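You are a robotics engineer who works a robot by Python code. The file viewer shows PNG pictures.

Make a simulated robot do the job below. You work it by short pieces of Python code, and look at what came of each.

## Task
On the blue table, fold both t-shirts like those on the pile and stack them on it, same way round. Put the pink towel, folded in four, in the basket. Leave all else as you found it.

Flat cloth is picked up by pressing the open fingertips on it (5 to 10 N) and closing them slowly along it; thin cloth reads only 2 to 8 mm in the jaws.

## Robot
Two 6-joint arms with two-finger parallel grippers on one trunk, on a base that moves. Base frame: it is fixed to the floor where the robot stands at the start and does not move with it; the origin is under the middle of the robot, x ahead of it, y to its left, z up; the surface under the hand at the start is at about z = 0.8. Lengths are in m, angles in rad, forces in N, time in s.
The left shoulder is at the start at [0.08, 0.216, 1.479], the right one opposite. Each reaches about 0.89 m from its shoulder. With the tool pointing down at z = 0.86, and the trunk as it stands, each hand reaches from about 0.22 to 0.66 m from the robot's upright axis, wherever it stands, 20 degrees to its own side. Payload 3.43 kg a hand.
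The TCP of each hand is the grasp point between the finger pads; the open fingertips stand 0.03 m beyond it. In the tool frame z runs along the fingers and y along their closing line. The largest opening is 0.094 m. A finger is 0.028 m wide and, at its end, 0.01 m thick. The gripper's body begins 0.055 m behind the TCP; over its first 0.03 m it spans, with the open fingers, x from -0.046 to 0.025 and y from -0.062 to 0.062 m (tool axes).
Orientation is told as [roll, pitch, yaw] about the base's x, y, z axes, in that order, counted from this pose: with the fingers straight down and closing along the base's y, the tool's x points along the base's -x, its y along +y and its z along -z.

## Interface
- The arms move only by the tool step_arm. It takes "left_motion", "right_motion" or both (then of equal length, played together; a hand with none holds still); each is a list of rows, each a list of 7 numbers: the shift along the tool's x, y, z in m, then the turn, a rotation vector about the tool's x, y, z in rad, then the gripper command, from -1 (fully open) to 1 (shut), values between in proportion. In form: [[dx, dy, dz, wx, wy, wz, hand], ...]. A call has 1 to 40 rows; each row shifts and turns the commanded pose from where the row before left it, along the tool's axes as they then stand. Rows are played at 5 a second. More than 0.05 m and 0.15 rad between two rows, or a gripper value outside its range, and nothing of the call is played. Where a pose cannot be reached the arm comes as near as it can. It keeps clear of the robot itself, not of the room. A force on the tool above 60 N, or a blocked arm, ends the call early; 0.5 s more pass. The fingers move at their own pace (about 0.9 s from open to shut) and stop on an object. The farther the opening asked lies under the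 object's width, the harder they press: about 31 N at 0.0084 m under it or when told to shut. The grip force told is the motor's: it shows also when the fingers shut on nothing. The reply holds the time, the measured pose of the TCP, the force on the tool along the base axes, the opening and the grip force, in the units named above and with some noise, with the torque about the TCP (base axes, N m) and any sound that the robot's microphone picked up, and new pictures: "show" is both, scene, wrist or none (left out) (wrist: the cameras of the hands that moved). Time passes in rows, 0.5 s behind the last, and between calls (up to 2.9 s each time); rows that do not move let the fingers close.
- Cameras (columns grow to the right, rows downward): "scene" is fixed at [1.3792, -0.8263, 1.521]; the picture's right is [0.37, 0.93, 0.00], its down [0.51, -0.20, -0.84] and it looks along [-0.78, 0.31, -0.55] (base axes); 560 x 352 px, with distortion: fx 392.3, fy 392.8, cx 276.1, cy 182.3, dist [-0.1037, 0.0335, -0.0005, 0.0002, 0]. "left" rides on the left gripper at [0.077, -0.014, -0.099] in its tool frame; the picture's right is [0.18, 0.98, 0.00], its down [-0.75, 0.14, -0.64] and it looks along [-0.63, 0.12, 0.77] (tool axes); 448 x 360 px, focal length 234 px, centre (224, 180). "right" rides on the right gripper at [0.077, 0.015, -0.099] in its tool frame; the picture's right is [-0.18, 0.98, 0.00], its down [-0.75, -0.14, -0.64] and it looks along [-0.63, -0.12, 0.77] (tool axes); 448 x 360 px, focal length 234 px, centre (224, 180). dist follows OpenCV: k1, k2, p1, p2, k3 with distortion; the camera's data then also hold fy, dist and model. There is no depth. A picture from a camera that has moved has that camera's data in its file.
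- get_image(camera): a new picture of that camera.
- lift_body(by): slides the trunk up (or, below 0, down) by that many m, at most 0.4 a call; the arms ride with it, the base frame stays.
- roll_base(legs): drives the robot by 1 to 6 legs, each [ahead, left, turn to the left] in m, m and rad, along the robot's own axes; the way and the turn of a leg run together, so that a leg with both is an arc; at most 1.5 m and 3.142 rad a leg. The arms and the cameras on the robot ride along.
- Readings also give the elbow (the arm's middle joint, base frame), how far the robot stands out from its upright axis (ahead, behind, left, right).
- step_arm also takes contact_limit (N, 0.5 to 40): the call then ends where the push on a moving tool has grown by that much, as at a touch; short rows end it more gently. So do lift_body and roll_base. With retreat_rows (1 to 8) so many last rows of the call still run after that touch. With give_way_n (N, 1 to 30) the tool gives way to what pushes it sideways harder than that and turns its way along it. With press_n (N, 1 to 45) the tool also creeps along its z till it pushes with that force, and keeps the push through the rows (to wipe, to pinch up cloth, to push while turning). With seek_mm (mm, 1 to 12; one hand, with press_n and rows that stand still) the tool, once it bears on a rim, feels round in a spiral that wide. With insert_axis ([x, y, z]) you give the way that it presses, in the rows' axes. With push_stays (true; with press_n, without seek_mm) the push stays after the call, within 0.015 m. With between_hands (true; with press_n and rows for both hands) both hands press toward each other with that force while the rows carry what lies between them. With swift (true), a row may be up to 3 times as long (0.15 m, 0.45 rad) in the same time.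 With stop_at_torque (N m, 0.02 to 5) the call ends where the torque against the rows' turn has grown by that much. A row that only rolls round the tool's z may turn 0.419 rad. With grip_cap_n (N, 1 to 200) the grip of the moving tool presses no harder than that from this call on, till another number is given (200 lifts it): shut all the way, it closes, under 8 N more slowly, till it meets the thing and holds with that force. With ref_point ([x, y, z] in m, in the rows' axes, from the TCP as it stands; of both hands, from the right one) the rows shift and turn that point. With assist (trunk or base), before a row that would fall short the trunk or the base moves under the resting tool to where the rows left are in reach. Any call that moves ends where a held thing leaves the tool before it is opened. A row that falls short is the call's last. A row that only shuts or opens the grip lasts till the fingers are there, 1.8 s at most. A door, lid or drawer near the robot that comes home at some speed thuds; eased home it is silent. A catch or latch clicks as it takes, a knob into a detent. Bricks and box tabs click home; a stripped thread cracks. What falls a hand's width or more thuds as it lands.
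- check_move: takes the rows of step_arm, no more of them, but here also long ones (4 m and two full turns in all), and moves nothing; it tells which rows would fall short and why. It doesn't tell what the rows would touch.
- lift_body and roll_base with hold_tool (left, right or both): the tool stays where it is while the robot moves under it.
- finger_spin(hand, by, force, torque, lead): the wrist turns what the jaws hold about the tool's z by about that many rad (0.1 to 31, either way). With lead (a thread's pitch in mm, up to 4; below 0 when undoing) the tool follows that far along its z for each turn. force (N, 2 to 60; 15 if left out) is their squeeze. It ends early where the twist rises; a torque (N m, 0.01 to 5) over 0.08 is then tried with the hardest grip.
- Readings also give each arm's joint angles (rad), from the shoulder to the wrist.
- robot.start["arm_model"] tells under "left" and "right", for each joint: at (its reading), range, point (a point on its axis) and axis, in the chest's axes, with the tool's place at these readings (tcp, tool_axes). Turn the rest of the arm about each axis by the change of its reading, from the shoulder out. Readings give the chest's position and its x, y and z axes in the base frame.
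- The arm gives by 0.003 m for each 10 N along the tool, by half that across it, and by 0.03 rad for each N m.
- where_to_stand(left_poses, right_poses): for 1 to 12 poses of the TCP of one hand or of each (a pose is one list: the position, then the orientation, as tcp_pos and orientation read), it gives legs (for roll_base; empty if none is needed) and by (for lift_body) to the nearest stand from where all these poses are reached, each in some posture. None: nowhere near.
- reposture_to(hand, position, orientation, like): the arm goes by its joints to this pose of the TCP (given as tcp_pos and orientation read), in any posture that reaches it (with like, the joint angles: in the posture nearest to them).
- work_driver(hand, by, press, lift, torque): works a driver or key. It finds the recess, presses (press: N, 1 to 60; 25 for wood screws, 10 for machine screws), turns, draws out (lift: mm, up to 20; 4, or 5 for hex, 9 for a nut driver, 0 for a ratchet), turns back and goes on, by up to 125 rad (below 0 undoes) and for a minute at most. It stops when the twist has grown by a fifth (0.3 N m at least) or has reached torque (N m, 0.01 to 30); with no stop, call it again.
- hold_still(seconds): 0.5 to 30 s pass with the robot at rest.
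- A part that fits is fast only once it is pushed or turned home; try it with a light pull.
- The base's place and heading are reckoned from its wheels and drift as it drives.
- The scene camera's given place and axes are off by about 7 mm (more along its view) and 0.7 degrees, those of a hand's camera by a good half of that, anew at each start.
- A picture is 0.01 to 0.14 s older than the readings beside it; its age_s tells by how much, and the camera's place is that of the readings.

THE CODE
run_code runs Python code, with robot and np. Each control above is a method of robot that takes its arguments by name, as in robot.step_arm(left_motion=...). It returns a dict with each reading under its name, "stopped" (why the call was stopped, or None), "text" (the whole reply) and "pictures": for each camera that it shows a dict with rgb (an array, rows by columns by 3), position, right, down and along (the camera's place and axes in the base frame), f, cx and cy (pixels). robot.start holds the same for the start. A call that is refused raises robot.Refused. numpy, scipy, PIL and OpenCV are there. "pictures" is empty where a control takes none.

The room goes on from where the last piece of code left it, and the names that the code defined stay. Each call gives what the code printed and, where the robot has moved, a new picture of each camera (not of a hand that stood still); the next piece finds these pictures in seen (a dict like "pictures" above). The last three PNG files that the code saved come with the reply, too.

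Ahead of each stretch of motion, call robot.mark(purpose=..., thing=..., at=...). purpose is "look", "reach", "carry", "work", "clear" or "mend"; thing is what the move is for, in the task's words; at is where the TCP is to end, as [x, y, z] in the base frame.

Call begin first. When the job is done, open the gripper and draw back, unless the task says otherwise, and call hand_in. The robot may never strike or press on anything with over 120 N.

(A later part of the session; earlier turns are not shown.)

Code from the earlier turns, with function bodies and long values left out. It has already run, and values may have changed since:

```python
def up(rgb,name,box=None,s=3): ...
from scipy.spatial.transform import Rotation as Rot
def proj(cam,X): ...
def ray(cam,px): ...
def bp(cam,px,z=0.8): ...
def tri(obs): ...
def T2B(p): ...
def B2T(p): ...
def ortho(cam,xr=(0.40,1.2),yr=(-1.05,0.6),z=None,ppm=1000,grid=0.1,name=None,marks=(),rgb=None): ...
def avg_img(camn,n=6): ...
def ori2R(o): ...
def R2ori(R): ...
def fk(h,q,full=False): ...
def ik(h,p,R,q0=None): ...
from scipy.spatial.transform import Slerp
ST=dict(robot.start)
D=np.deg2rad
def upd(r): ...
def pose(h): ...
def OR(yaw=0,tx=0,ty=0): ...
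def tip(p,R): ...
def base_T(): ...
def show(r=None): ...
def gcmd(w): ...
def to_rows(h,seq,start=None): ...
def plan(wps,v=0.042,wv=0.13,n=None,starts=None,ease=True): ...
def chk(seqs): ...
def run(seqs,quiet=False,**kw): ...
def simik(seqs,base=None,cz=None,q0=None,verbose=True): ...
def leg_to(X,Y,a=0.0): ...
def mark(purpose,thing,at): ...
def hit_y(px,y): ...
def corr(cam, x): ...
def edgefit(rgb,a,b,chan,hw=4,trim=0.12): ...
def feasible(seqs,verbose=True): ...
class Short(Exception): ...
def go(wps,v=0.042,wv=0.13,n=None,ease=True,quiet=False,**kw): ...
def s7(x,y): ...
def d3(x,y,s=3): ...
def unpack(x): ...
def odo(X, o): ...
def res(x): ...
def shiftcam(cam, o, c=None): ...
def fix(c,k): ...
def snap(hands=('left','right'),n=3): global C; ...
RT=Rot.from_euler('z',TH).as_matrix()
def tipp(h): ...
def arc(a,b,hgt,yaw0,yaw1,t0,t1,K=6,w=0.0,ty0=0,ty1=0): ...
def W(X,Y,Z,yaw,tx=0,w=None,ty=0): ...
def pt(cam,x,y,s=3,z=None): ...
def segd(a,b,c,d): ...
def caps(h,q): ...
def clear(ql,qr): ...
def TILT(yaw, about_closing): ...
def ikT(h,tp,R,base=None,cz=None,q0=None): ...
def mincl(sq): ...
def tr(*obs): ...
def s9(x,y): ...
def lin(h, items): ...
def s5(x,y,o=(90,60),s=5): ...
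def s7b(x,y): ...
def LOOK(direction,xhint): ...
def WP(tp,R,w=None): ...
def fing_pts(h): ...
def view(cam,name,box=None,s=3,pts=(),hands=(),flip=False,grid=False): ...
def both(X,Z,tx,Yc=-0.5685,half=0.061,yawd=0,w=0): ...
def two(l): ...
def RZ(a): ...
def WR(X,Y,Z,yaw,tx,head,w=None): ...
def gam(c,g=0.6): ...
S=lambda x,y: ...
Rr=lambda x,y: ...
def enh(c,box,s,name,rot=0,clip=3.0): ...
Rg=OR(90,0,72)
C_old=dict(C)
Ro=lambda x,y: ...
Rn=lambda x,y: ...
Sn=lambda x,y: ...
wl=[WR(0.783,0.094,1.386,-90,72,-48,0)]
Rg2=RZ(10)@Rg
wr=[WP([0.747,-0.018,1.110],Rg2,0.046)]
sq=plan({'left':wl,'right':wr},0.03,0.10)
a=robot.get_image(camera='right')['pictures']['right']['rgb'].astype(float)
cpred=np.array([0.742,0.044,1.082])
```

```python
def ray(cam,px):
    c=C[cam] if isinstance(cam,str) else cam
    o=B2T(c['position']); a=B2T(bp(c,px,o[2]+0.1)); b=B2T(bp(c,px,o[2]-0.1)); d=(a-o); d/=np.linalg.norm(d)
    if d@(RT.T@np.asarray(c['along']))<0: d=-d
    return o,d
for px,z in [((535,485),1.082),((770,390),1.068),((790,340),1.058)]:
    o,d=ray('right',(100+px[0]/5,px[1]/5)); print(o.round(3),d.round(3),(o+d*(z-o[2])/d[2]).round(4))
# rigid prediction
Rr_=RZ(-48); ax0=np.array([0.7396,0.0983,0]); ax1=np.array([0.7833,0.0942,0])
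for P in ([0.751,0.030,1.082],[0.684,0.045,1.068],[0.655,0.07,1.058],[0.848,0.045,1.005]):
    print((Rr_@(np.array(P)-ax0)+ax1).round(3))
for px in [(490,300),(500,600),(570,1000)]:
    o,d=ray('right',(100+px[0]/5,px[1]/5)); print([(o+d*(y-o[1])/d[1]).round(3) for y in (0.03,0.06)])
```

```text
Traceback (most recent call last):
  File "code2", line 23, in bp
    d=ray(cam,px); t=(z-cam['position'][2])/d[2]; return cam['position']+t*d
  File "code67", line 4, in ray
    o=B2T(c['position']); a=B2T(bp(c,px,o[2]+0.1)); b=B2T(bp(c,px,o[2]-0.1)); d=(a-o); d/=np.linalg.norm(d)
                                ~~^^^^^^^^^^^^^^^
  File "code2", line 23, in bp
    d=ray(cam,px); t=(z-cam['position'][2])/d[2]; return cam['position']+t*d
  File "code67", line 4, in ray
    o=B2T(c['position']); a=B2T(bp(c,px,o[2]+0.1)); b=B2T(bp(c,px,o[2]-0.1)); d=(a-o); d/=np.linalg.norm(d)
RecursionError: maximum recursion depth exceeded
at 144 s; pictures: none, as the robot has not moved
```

```python
import linecache
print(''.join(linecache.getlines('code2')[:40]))
```

```text
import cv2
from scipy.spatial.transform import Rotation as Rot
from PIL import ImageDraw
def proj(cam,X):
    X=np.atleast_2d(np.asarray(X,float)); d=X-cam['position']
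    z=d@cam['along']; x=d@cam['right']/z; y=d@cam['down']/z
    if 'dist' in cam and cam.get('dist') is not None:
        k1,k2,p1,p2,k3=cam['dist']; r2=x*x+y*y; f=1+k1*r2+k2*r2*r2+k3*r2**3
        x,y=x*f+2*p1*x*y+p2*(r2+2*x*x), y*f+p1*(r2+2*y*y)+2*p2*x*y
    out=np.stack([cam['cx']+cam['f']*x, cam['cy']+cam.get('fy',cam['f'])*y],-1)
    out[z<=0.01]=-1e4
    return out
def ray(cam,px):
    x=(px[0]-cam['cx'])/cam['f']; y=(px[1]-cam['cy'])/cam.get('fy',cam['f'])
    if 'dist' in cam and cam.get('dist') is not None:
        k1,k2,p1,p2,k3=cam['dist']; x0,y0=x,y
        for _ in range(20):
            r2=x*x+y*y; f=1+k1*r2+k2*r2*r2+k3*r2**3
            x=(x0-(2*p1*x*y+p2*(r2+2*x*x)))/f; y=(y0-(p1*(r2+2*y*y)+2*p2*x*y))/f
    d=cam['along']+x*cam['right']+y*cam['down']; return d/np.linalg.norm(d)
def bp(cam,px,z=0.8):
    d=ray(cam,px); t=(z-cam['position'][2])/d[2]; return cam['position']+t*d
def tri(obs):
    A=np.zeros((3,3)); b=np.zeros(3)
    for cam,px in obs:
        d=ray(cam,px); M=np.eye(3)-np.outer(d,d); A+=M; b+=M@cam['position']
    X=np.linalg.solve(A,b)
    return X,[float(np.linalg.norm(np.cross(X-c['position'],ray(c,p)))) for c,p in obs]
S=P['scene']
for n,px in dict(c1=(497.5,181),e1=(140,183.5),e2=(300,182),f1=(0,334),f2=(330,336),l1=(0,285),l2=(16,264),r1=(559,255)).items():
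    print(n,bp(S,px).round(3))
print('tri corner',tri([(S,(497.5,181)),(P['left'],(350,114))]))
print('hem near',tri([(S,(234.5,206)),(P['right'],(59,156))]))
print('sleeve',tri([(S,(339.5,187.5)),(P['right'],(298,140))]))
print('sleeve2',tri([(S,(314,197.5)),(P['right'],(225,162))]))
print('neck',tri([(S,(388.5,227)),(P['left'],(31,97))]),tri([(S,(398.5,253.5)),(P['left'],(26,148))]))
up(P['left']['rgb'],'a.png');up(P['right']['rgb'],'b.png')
at 144 s; pictures: none, as the robot has not moved
```

```python
exec(''.join(linecache.getlines('code2')[12:20]))
def rayT(cam,px):
    c=C[cam] if isinstance(cam,str) else cam
    return B2T(c['position']),B2T(ray(c,px))
for px,z in [((535,485),1.082),((770,390),1.068),((790,340),1.058)]:
    o,d=rayT('right',(100+px[0]/5,px[1]/5)); print(o.round(3),d.round(3),(o+d*(z-o[2])/d[2]).round(4))
Rr_=RZ(-48); ax0=np.array([0.7396,0.0983,0]); ax1=np.array([0.7833,0.0942,0])
for Pq in ([0.751,0.030,1.082],[0.684,0.045,1.068],[0.655,0.07,1.058],[0.848,0.045,1.005]):
    print((Rr_@(np.array(Pq)-ax0)+ax1).round(3))
for px in [(490,300),(500,600),(570,1000)]:
    o,d=rayT('right',(100+px[0]/5,px[1]/5)); print([(o+d*(y-o[1])/d[1]).round(3) for y in (0.03,0.06)])
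```

```text
Traceback (most recent call last):
  File "code69", line 2, in <module>
    exec(''.join(linecache.getlines('code2')[12:20]))
    ~~~~^^^^^^^^^^^^^^^^^^^^^^^^^^^^^^^^^^^^^^^^^^^^^
  File "<string>", line 1
    return out
IndentationError: unexpected indent
at 144 s; pictures: none, as the robot has not moved
```

```python
def ray(cam,px):
    x=(px[0]-cam['cx'])/cam['f']; y=(px[1]-cam['cy'])/cam.get('fy',cam['f'])
    if 'dist' in cam and cam.get('dist') is not None:
        k1,k2,p1,p2,k3=cam['dist']; x0,y0=x,y
        for _ in range(20):
            r2=x*x+y*y; f=1+k1*r2+k2*r2*r2+k3*r2**3
            x=(x0-(2*p1*x*y+p2*(r2+2*x*x)))/f; y=(y0-(p1*(r2+2*y*y)+2*p2*x*y))/f
    d=cam['along']+x*cam['right']+y*cam['down']; return d/np.linalg.norm(d)
def rayT(cam,px):
    c=C[cam] if isinstance(cam,str) else cam
    return B2T(c['position']),B2T(ray(c,px))
for px,z in [((535,485),1.082),((770,390),1.068),((790,340),1.058)]:
    o,d=rayT('right',(100+px[0]/5,px[1]/5)); print(o.round(3),d.round(3),(o+d*(z-o[2])/d[2]).round(4))
Rr_=RZ(-48); ax0=np.array([0.7396,0.0983,0]); ax1=np.array([0.7833,0.0942,0])
for Pq in ([0.751,0.030,1.082],[0.684,0.045,1.068],[0.655,0.07,1.058],[0.848,0.045,1.005]):
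    print((Rr_@(np.array(Pq)-ax0)+ax1).round(3))
for px in [(490,300),(500,600),(570,1000)]:
    o,d=rayT('right',(100+px[0]/5,px[1]/5)); print([(o+d*(y-o[1])/d[1]).round(3) for y in (0.03,0.06)])
```

```text
[ 0.76  -0.162  1.076] [-0.034  0.999  0.018] [0.7479 0.1939 1.082 ]
[ 0.76  -0.162  1.076] [-0.226  0.974 -0.02 ] [0.677  0.1957 1.068 ]
[ 0.76  -0.162  1.076] [-0.244  0.968 -0.053] [0.6788 0.1598 1.058 ]
[0.74  0.04  1.082]
[0.706 0.1   1.068]
[0.706 0.138 1.058]
[ 0.816 -0.022  1.005]
[array([0.755, 0.03 , 1.053]), array([0.754, 0.06 , 1.049])]
[array([0.762, 0.03 , 1.095]), array([0.763, 0.06 , 1.098])]
[array([0.764, 0.03 , 1.166]), array([0.764, 0.06 , 1.18 ])]
at 144 s; pictures: none, as the robot has not moved
```

```python
Rg3=RZ(15)@Rg
wr=[WP([0.749,0.025,1.102],RZ(14)@Rg,0.036),WP([0.741,0.066,1.091],Rg3,0.036)]
sq=plan({'right':wr},0.02,0.10)
print(len(sq['right']),feasible(sq)); simik(sq); print(mincl(sq))
if feasible(sq):
    mark('reach','yellow t-shirt hem corner',(0.748,0.04,1.10))
    run(sq)
    snap(hands=('right',),n=3)
    view('scene','s.png',box=(330,0,490,215),s=5)
    view(gam(C['right'],0.7),'r.png',s=5,box=(100,0,350,240))
```

```text
6 True
right n 6 maxerr 0.0000 at 0 maxdq [0.03 0.05 0.11 0.   0.03 0.05] qmin [-0.14  0.69  0.47  1.23 -1.71 -1.87] qmax [-0.01  0.83  0.78  1.24 -1.6  -1.72]
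(np.float64(0.2284562298642621), 'fing', 'body', 5)
left tcp [0.7644 0.1157 1.3954] tip [0.7835 0.0944 1.3862] z [ 0.64 -0.71 -0.31] y [ 0.2  -0.23  0.95] F [ 3.   0.7 -2.8] w 0.004 g 6.6 q [ 0.14  0.54  0.    2.04  0.92 -1.54 -2.04]
right tcp [0.7477 0.0376 1.1007] tip [0.7403 0.0652 1.0916] z [-0.25  0.92 -0.3 ] y [-0.97 -0.26  0.  ] F [ 0.9 -1.2  0.1] w 0.0356 g 0.1 q [-0.13  0.79  0.    0.54  1.24 -1.61 -1.84]
t 146.4 base [ 0.1377 -0.0172  0.001 ] chest z 1.5039 stopped None
>> ["right joints allow a turn about the tool's z of: [4.712, -1.047]"]
at 147 s; pictures: scene, right, s.png, r.png
```

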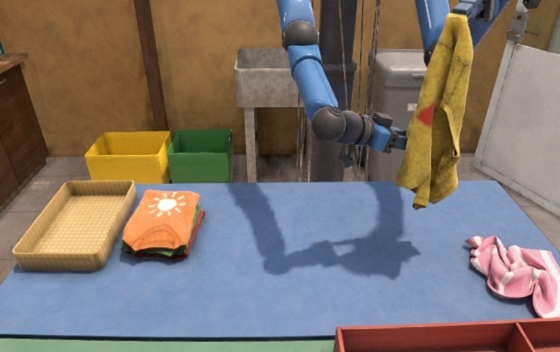

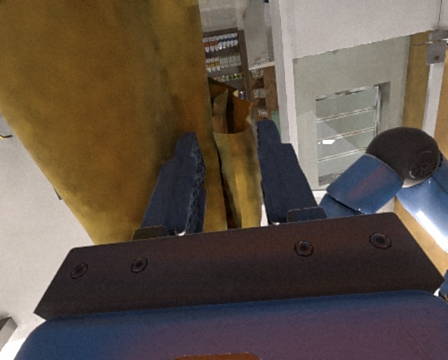

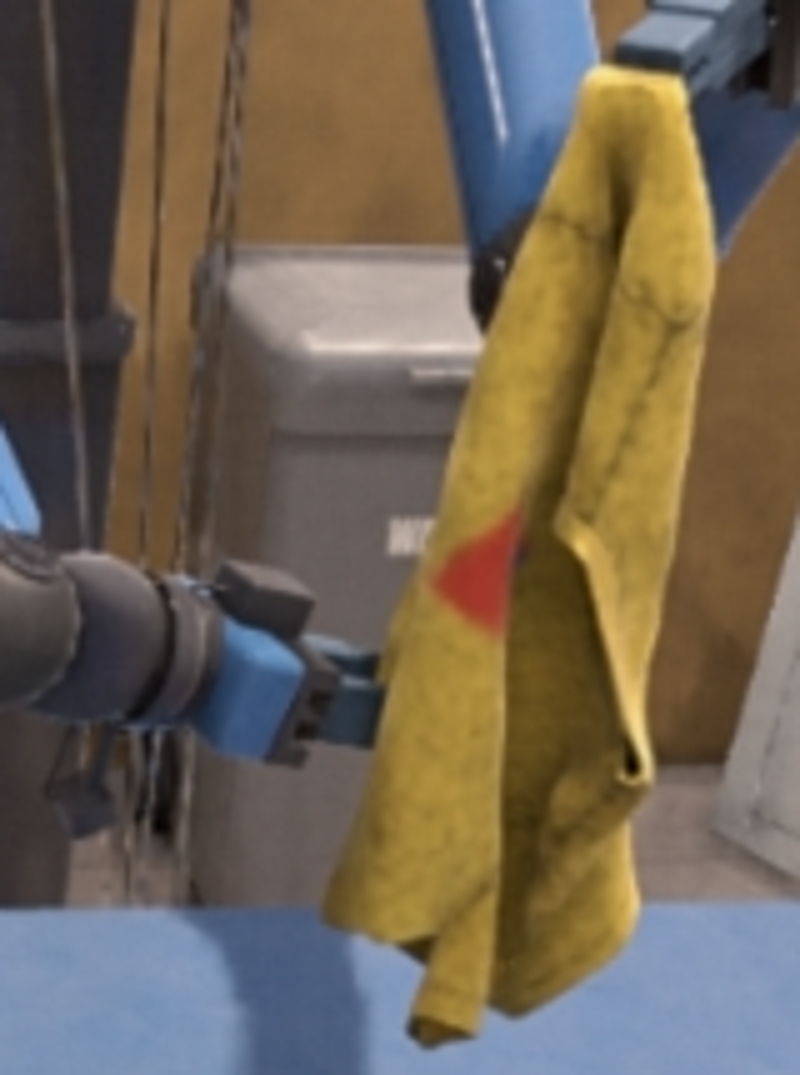

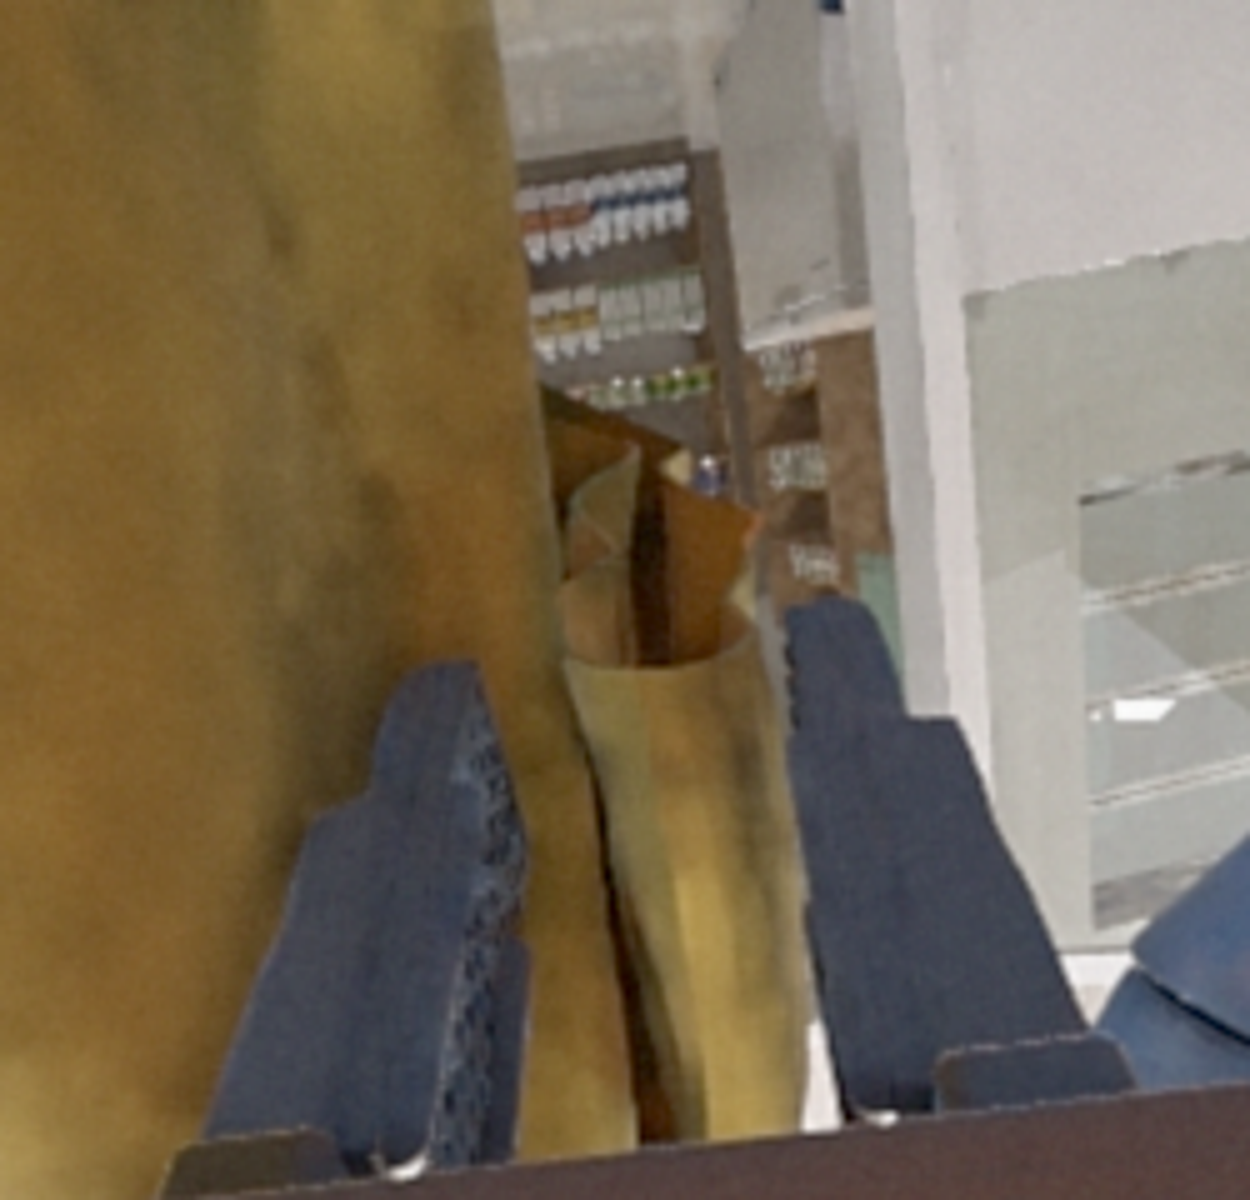

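```python
snap(hands=('right',),n=8)
view('scene','s.png',box=(370,100,440,170),s=14,hands=('right',))
view(gam(C['right'],0.6),'r.png',s=6,box=(140,60,310,240),hands=('right',))
p,R=pose('right'); tp=tipp('right')
for px in [(565,660),(640,668),(750,620)]:
    o,d=rayT('right',(100+px[0]/5,px[1]/5)); print([(o+d*(y-o[1])/d[1]).round(3) for y in (0.04,0.05,0.06,0.07)])
```

```text
[array([0.751, 0.04 , 1.076]), array([0.75 , 0.05 , 1.078]), array([0.748, 0.06 , 1.08 ]), array([0.747, 0.07 , 1.081])]
[array([0.744, 0.04 , 1.079]), array([0.742, 0.05 , 1.08 ]), array([0.74 , 0.06 , 1.082]), array([0.738, 0.07 , 1.084])]
[array([0.732, 0.04 , 1.076]), array([0.729, 0.05 , 1.078]), array([0.726, 0.06 , 1.079]), array([0.723, 0.07 , 1.081])]
at 147 s; pictures: s.png, r.png
```

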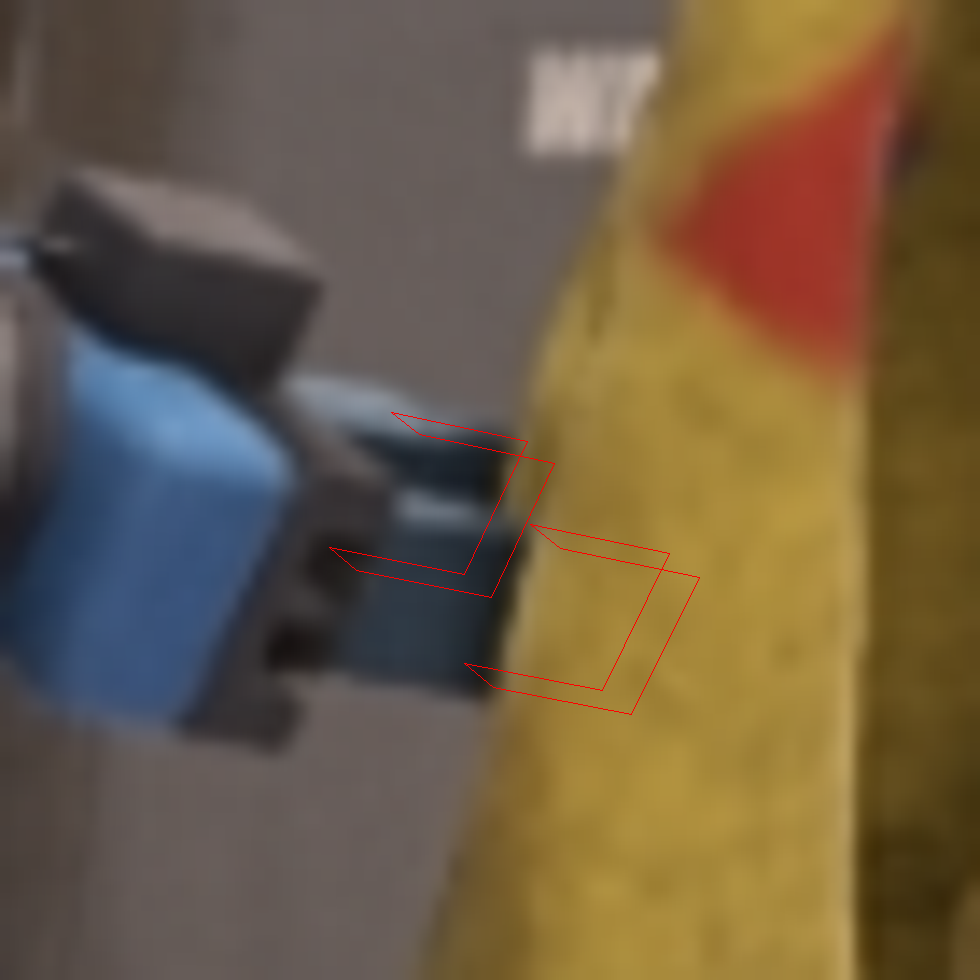

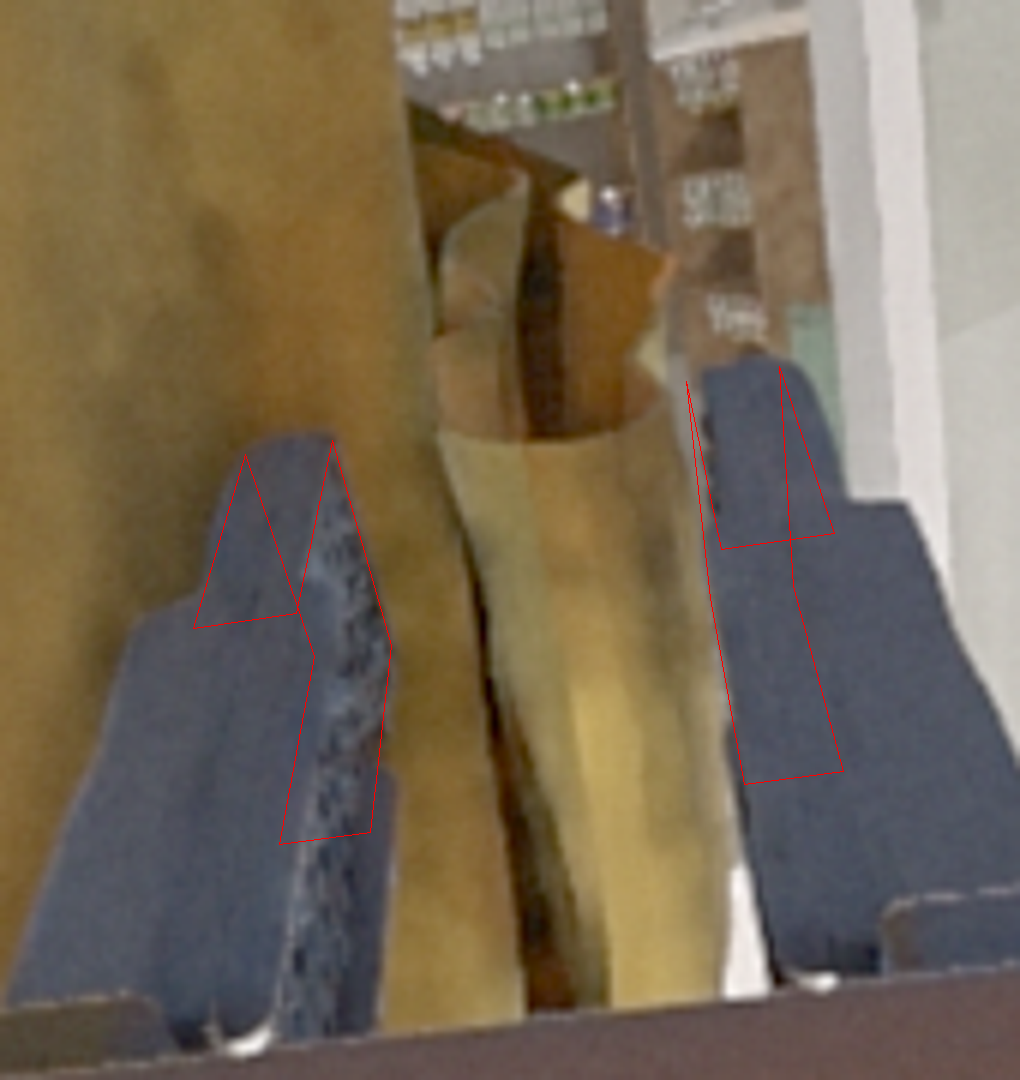

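```python
p,R=pose('right')
sq={'right':[(p,R,0.02),(p,R,0.008),(p,R,0),(p,R,0),(p,R,0)]}
run(sq)
snap(hands=('right',),n=2)
view(gam(C['right'],0.6),'r.png',s=4,box=(100,0,350,240))
```

```text
left tcp [0.7643 0.1155 1.3954] tip [0.7833 0.0942 1.3862] z [ 0.64 -0.71 -0.31] y [ 0.2  -0.23  0.95] F [ 2.9  0.6 -2.7] w 0.004 g 6.6 q [ 0.14  0.54  0.    2.04  0.92 -1.54 -2.04]
right tcp [0.7477 0.0379 1.1012] tip [0.7402 0.0655 1.092 ] z [-0.25  0.92 -0.31] y [-0.97 -0.26  0.  ] F [ 1.8 -1.1  0. ] w 0.0026 g 18.2 q [-0.13  0.79  0.    0.54  1.24 -1.61 -1.83]
t 153.8 base [ 0.1377 -0.0172  0.001 ] chest z 1.5039 stopped None
>> ["right joints allow a turn about the tool's z of: [4.712, -1.047]"]
at 154 s; pictures: scene, right, r.png
```

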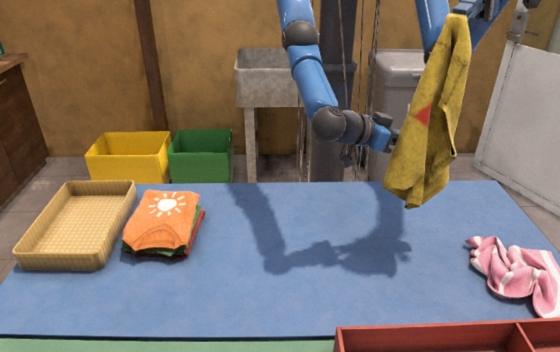

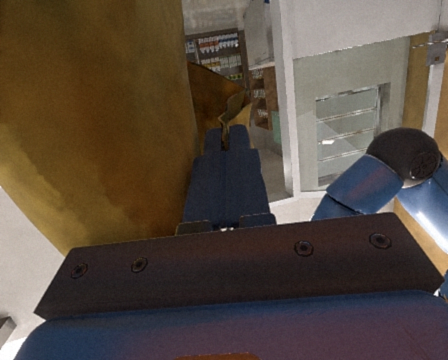

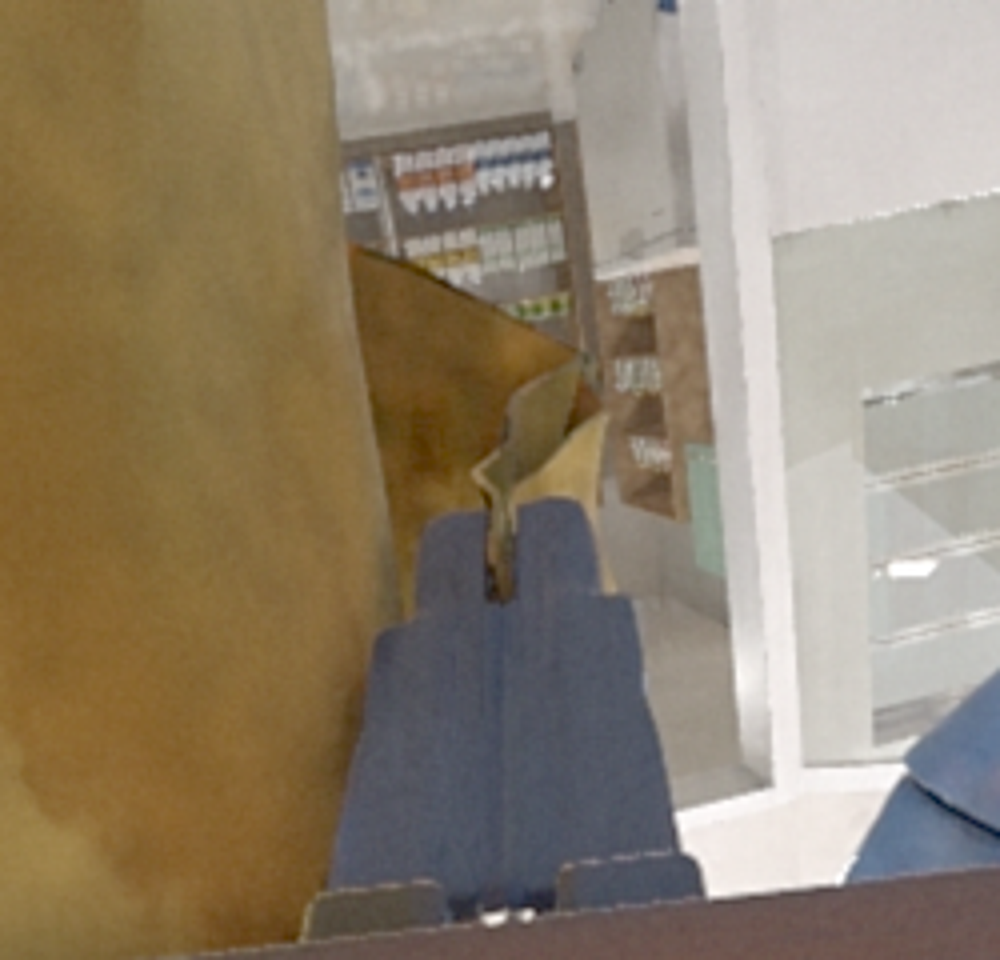

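```python
L0=tipp('left'); Rt0=tipp('right'); RL0=pose('left')[1]; RR0=pose('right')[1]
L1=np.array([0.71,0.125,1.31]); RL1=OR(-90,58); RR1=OR(90,52,0)
d0=Rt0-L0; d1=np.array([-0.005,-0.296,-0.062]); 
wl=[];wr=[]
for s in np.linspace(0,1,6)[1:]:
    u=d0/np.linalg.norm(d0); v=d1/np.linalg.norm(d1); om=np.arccos(u@v)
    d=(np.sin((1-s)*om)*u+np.sin(s*om)*v)/np.sin(om)*(0.297+0.005*s)
    Lp=L0+(L1-L0)*s
    wl.append(WP(Lp,Slerp([0,1],Rot.from_matrix([RL0,RL1]))(s).as_matrix(),0))
    wr.append(WP(Lp+d,Slerp([0,1],Rot.from_matrix([RR0,RR1]))(s).as_matrix(),0))
sq=plan({'left':wl,'right':wr},0.035,0.12)
print(len(sq['left']),feasible(sq)); simik(sq); print(mincl(sq))
if feasible(sq):
    mark('work','yellow t-shirt',wr[-1][0])
    run(sq)
```

```text
16 True
left n 16 maxerr 0.0000 at 13 maxdq [0.04 0.03 0.05 0.08 0.02 0.05] qmin [-0.25  0.27  2.06 -0.21 -1.69 -2.02] qmax [ 0.14  0.52  2.43  0.88 -1.54 -1.46]
right n 16 maxerr 0.0000 at 14 maxdq [0.05 0.12 0.27 0.13 0.01 0.1 ] qmin [-0.2   0.16  0.73 -0.16 -1.67 -1.76] qmax [ 0.    0.71  2.37  1.2  -1.62 -1.45]
(np.float64(0.2086049095086719), 'fore2', 'fore2', 15)
left tcp [0.6846 0.1245 1.326 ] tip [0.71   0.1245 1.31  ] z [ 0.85  0.   -0.53] y [0.53 0.   0.85] F [ 1.9  0.3 -2.8] w 0.004 g 6.5 q [-0.26  0.27  0.    2.43 -0.22 -1.7  -1.46]
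right tcp [ 0.6821 -0.1711  1.2664] tip [ 0.7057 -0.171   1.2479] z [ 0.79  0.   -0.62] y [-0.62  0.01 -0.79] F [-0.5 -1.  -1.3] w 0.0026 g 30.6 q [-0.19  0.16  0.    2.38 -0.15 -1.64 -1.45]
t 157.4 base [ 0.1377 -0.0172  0.001 ] chest z 1.5039 stopped None
>> ["left joints allow a turn about the tool's z of: [1.396, -4.363]", "right joints allow a turn about the tool's z of: [4.363, -1.396]"]
at 158 s; pictures: scene, right, left
```

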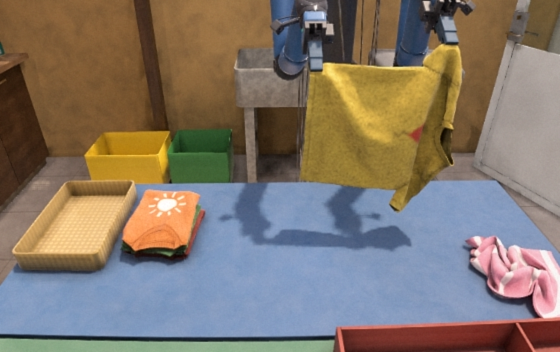

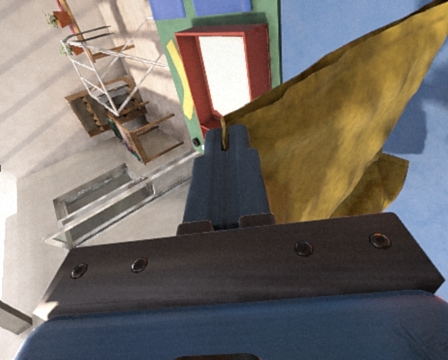

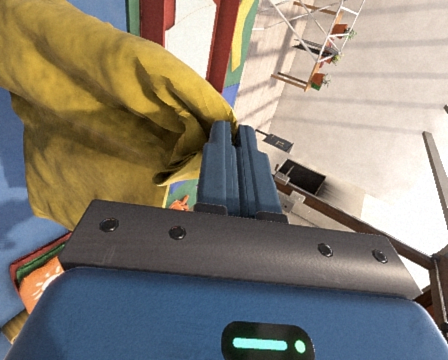

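```python
snap(n=6)
view('scene','s.png',box=(280,0,490,225),s=5.5)
view(gam(C['left'],0.8),'l.png',s=3)
def onX(px,X,cam='scene'):
    o,d=rayT(cam,px); return (o+d*(X-o[0])/d[0]).round(3)
for n,px in dict(hemtop=(309,64),hembot=(301,179.5),armpit=(424,67),armpit2=(398,190),sl2=(397,212),sl2b=(389,205),col1=(453,128),col2=(452,166),ltip=(452,44)).items(): print(n,onX(px,0.71))
```

```text
hemtop [ 0.71  -0.185  1.268]
hembot [ 0.71  -0.195  0.967]
armpit [0.71  0.075 1.262]
armpit2 [0.71  0.067 0.93 ]
sl2 [0.71  0.076 0.857]
sl2b [0.71  0.05  0.881]
col1 [0.71  0.176 1.112]
col2 [0.71  0.199 1.004]
ltip [0.71  0.129 1.314]
at 158 s; pictures: s.png, l.png
```

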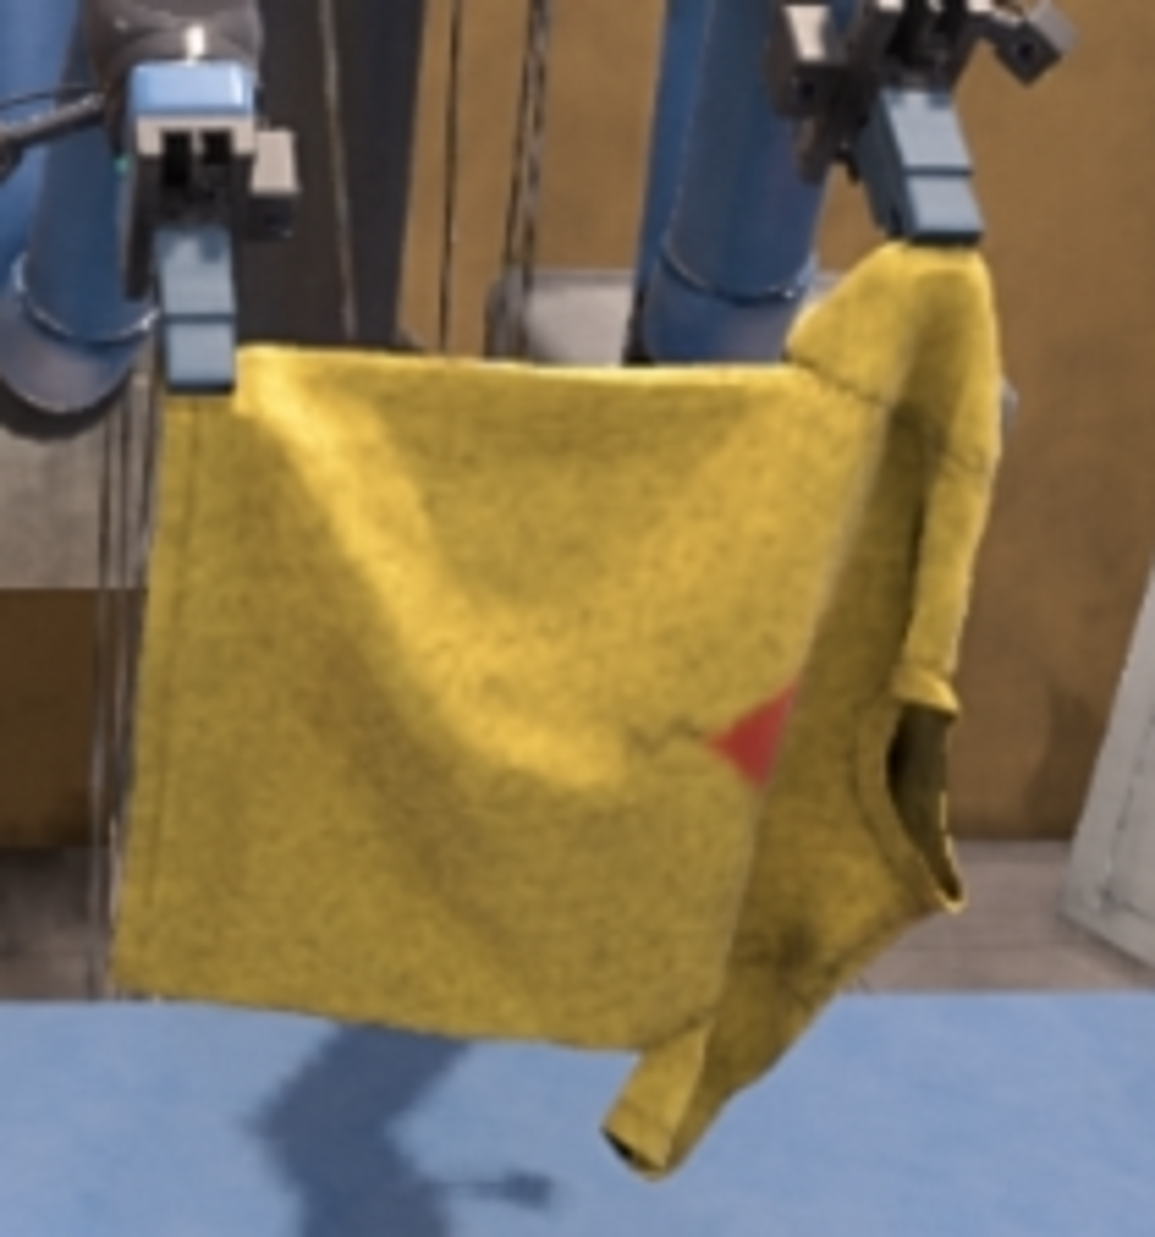

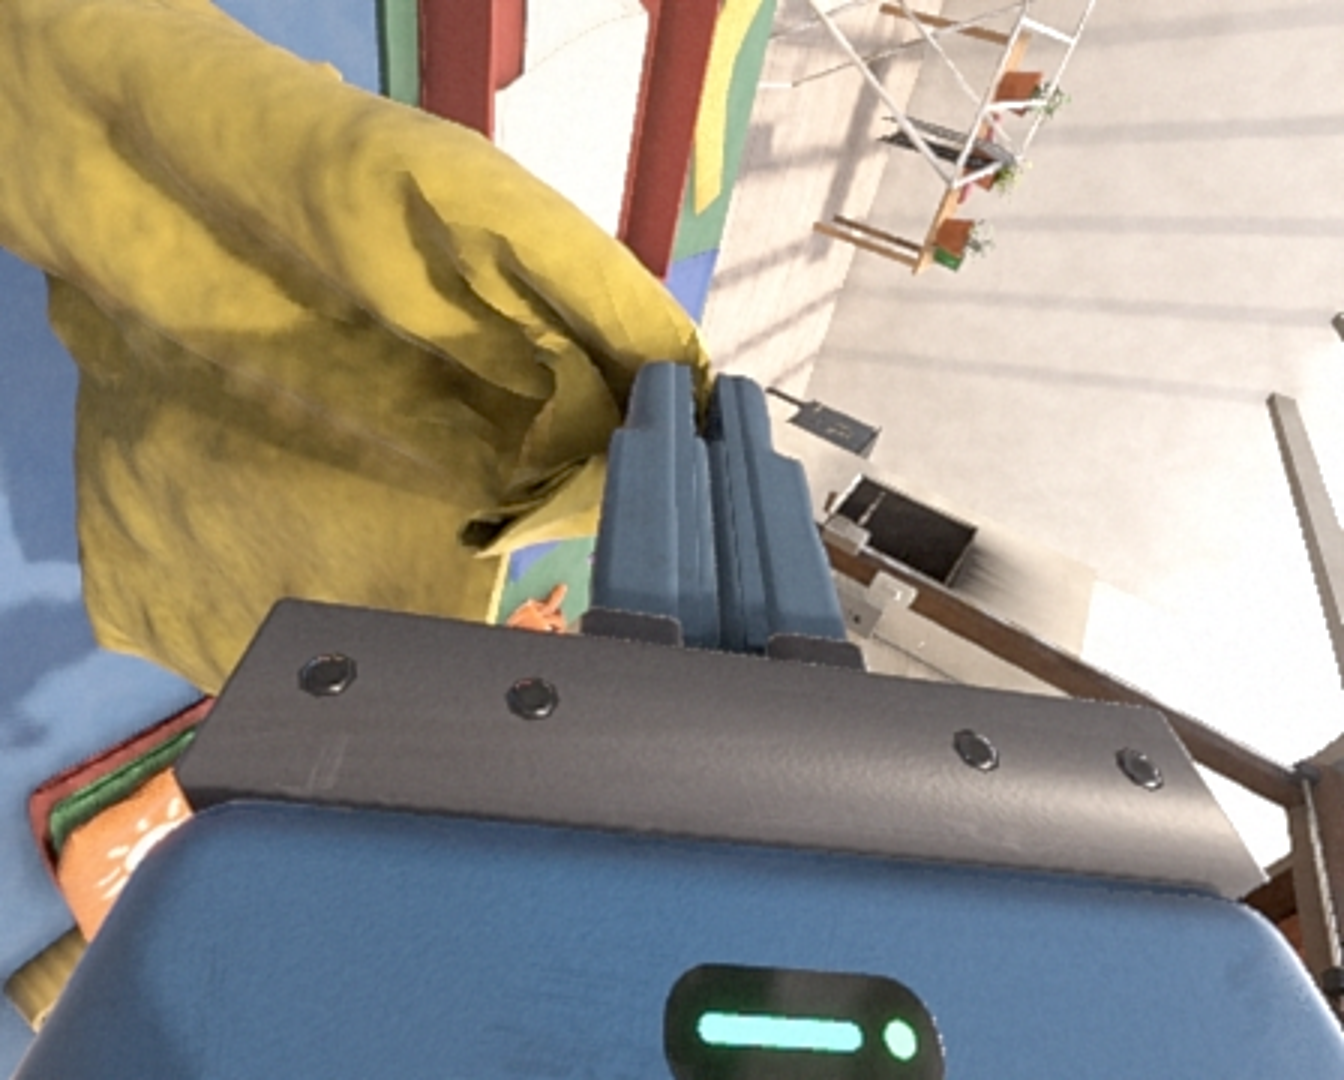

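```python
wl=[W(0.71,0.115,1.295,-90,58,0,4)]; wr=[W(0.71,-0.190,1.345,90,62,0,14)]
sq=plan({'left':wl,'right':wr},0.03,0.10)
print(len(sq['left']),feasible(sq)); simik(sq); print(mincl(sq))
if feasible(sq): run(sq)
```

```text
5 True
left n 5 maxerr 0.0000 at 4 maxdq [0.02 0.01 0.01 0.03 0.01 0.  ] qmin [-0.32  0.24  2.39 -0.33 -1.69 -1.46] qmax [-0.26  0.27  2.42 -0.23 -1.65 -1.45]
right n 5 maxerr 0.0000 at 4 maxdq [0.06 0.03 0.04 0.1  0.01 0.01] qmin [-0.17  0.18  2.39 -0.1  -1.67 -1.46] qmax [ 0.01  0.29  2.49  0.21 -1.64 -1.43]
(np.float64(0.2118482734535294), 'body', 'body', 0)
left tcp [0.6846 0.1128 1.3107] tip [0.7101 0.1145 1.295 ] z [ 0.85  0.06 -0.52] y [ 0.53 -0.03  0.85] F [ 2.1  0.3 -2. ] w 0.004 g 6.7 q [-0.33  0.23  0.    2.4  -0.33 -1.64 -1.45]
right tcp [ 0.6835 -0.1952  1.3588] tip [ 0.7098 -0.1895  1.3454] z [ 0.87  0.19 -0.45] y [-0.47  0.11 -0.87] F [ 0.  -0.9 -1.4] w 0.0026 g 30.9 q [ 0.01  0.28  0.    2.5   0.2  -1.68 -1.44]
t 159.8 base [ 0.1377 -0.0172  0.001 ] chest z 1.5039 stopped None
>> ["left joints allow a turn about the tool's z of: [1.571, -4.363]", "right joints allow a turn about the tool's z of: [4.363, -1.571]"]
at 160 s; pictures: scene, right, left
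```

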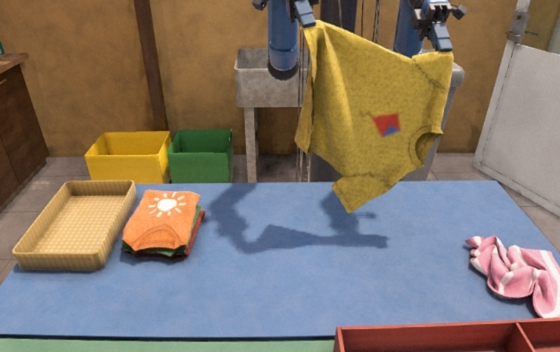

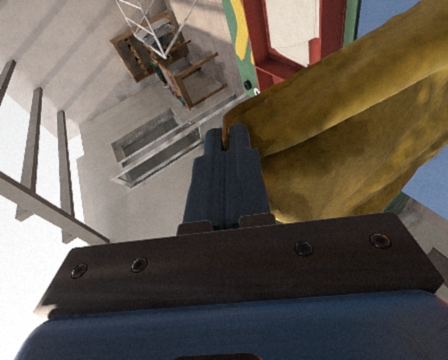

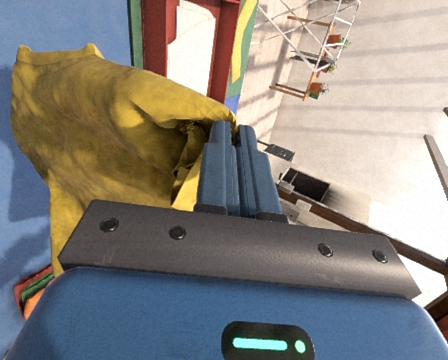

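```python
snap(n=5)
view('scene','s.png',box=(280,0,490,225),s=5.5)
view(gam(C['left'],0.8),'l.png',s=2.5)
```

```text
at 162 s; pictures: s.png, l.png
```

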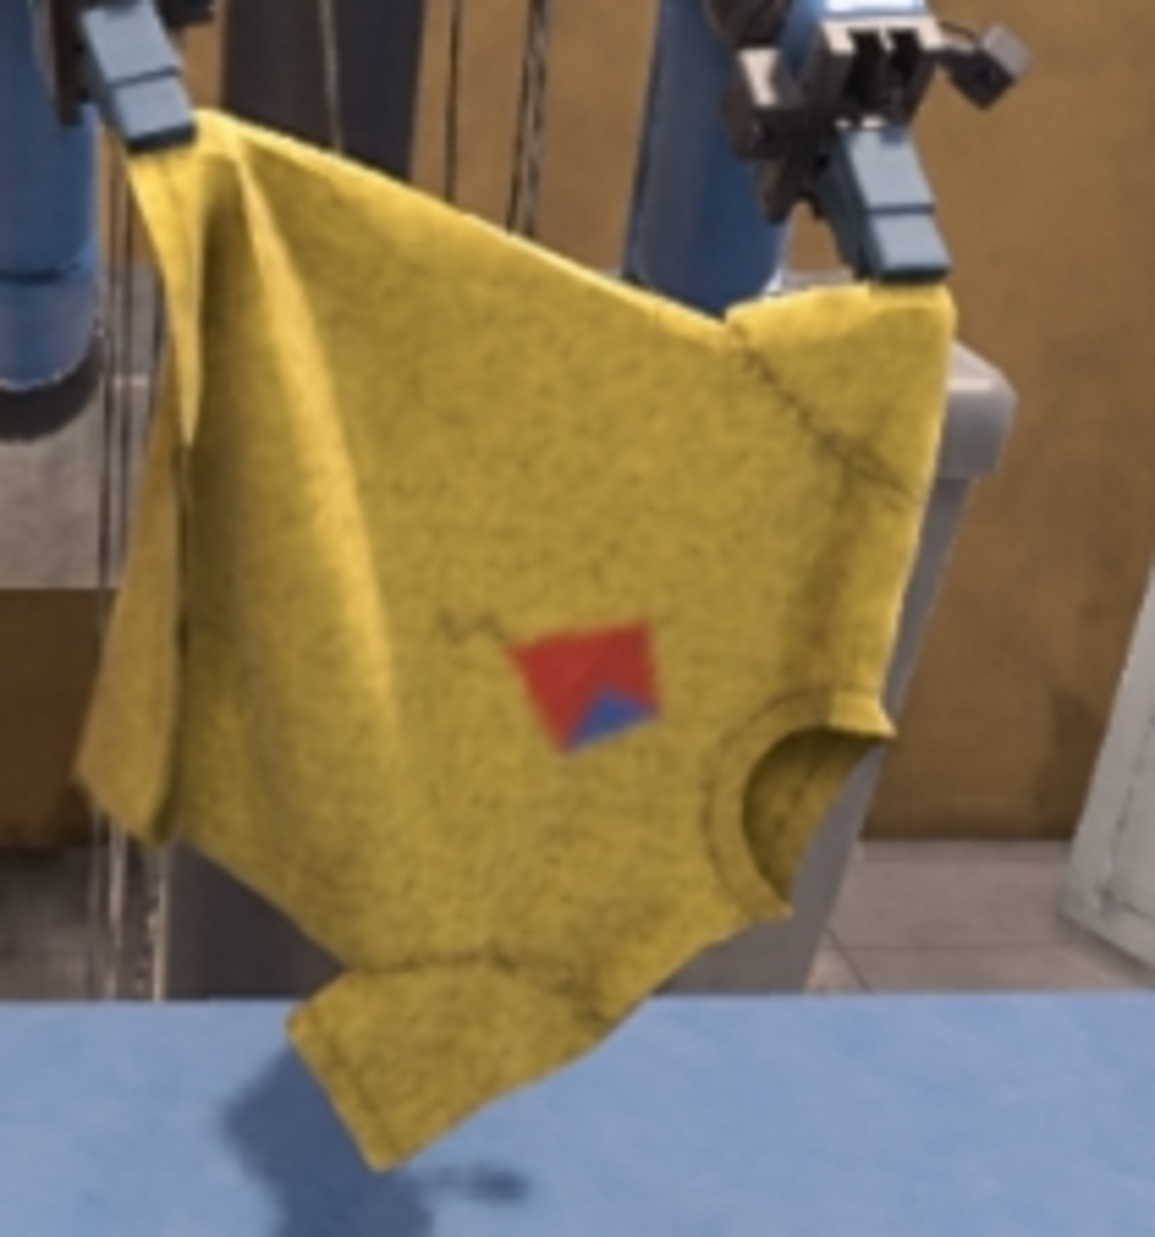

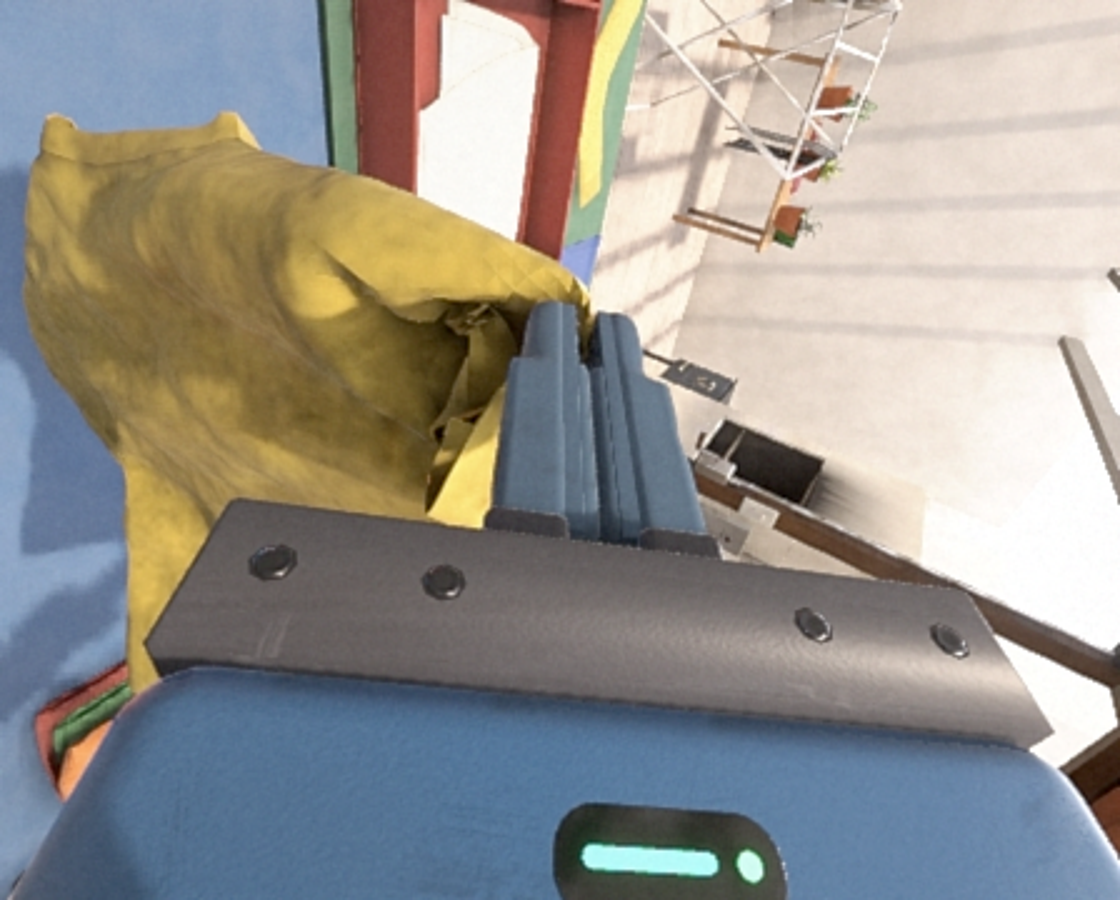

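```python
c=C['scene']
for n,px in dict(wall1=(60,159),wall2=(450,153),wall3=(275,153)).items(): print(n,B2T(bp(c,px,0)).round(2))
Xw=B2T(bp(c,(275,153),0))[0]
for n,b,f in [('sink',(240,49),(235,68)),('waste',(440,50),(463,72)),('green',(232,129),(231,153)),('yellow',(105,133),(87,156))]:
    for gap in (0.02,0.15):
        Pb=onX(b,Xw+gap); print(n,gap,Pb,B2T(bp(c,f,Pb[2])).round(2))
print(ST['stands out'])
```

```text
wall1 [-1.17 -2.02  0.  ]
wall2 [-1.2   1.18  0.  ]
wall3 [-1.22 -0.26  0.  ]
sink 0.02 [-1.202 -0.494  0.836] [-0.74 -0.49  0.84]
sink 0.15 [-1.072 -0.483  0.868] [-0.63 -0.48  0.87]
waste 0.02 [-1.202  0.922  0.832] [-0.68  0.87  0.83]
waste 0.15 [-1.072  0.866  0.864] [-0.58  0.81  0.86]
green 0.02 [-1.202 -0.587  0.226] [-0.81 -0.56  0.23]
green 0.15 [-1.072 -0.572  0.286] [-0.7  -0.55  0.29]
yellow 0.02 [-1.202 -1.597  0.209] [-0.83 -1.59  0.21]
yellow 0.15 [-1.072 -1.534  0.27 ] [-0.72 -1.53  0.27]
[0.58, 0.37, 0.37, 0.36]
at 162 s; pictures: none, as the robot has not moved
```

```python
wl=[W(0.705,0.116,1.285,-90,55,0,2)]; wr=[W(0.705,-0.192,1.278,90,56,0,6)]
sq=plan({'left':wl,'right':wr},0.03,0.10)
print(len(sq['left']),feasible(sq)); simik(sq)
if feasible(sq):
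    run(sq,quiet=True)
    mark('work','yellow t-shirt',(0.50,-0.23,1.30))
    r=upd(robot.roll_base(legs=[leg_to(-0.05,-0.36,D(17))])); show(r)
```

```text
4 True
left n 4 maxerr 0.0000 at 1 maxdq [0.01 0.   0.   0.02 0.02 0.  ] qmin [-0.32  0.23  2.39 -0.32 -1.69 -1.45] qmax [-0.3   0.24  2.39 -0.27 -1.65 -1.45]
right n 4 maxerr 0.0000 at 1 maxdq [0.03 0.04 0.02 0.06 0.02 0.02] qmin [-0.07  0.18  2.43  0.03 -1.66 -1.48] qmax [-0.01  0.26  2.48  0.17 -1.62 -1.45]
left tcp [ 0.4334 -0.0637  1.3017] tip [ 0.4565 -0.0553  1.2844] z [ 0.77  0.28 -0.58] y [0.56 0.16 0.82] F [ 1.2  0.5 -1.5] w 0.004 g 6.3 q [-0.3   0.24  0.    2.4  -0.28 -1.7  -1.44]
right tcp [ 0.5274 -0.3596  1.2936] tip [ 0.5502 -0.3495  1.277 ] z [ 0.76  0.34 -0.55] y [-0.55 -0.12 -0.83] F [-0.1 -0.3  0.3] w 0.0026 g 30.7 q [-0.06  0.17  0.    2.44  0.04 -1.62 -1.48]
t 167.6 base [-0.0422 -0.3563  0.312 ] chest z 1.5039 stopped None
at 168 s; pictures: scene, right, left
```

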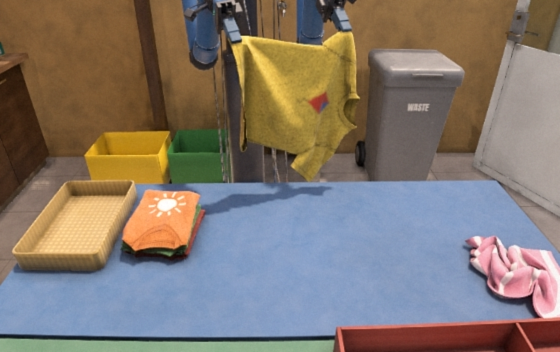

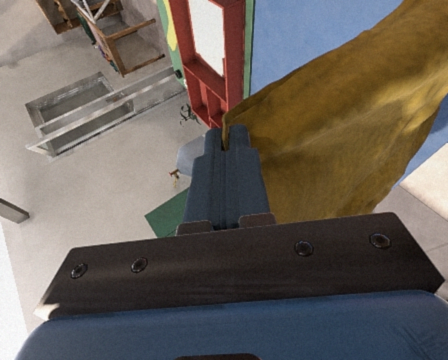

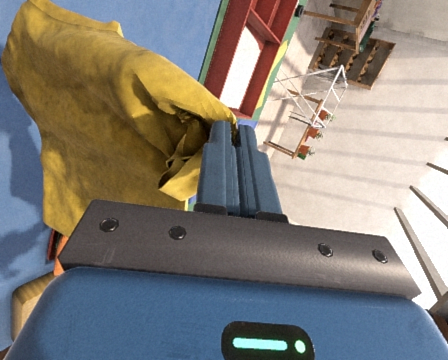

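```python
snap(n=5)
view('scene','s.png',box=(180,0,420,225),s=5,hands=('left','right'))
view(gam(C['left'],0.8),'l.png',s=2); view(gam(C['right'],0.8),'r.png',s=2)
```

```text
at 170 s; pictures: s.png, l.png, r.png
```

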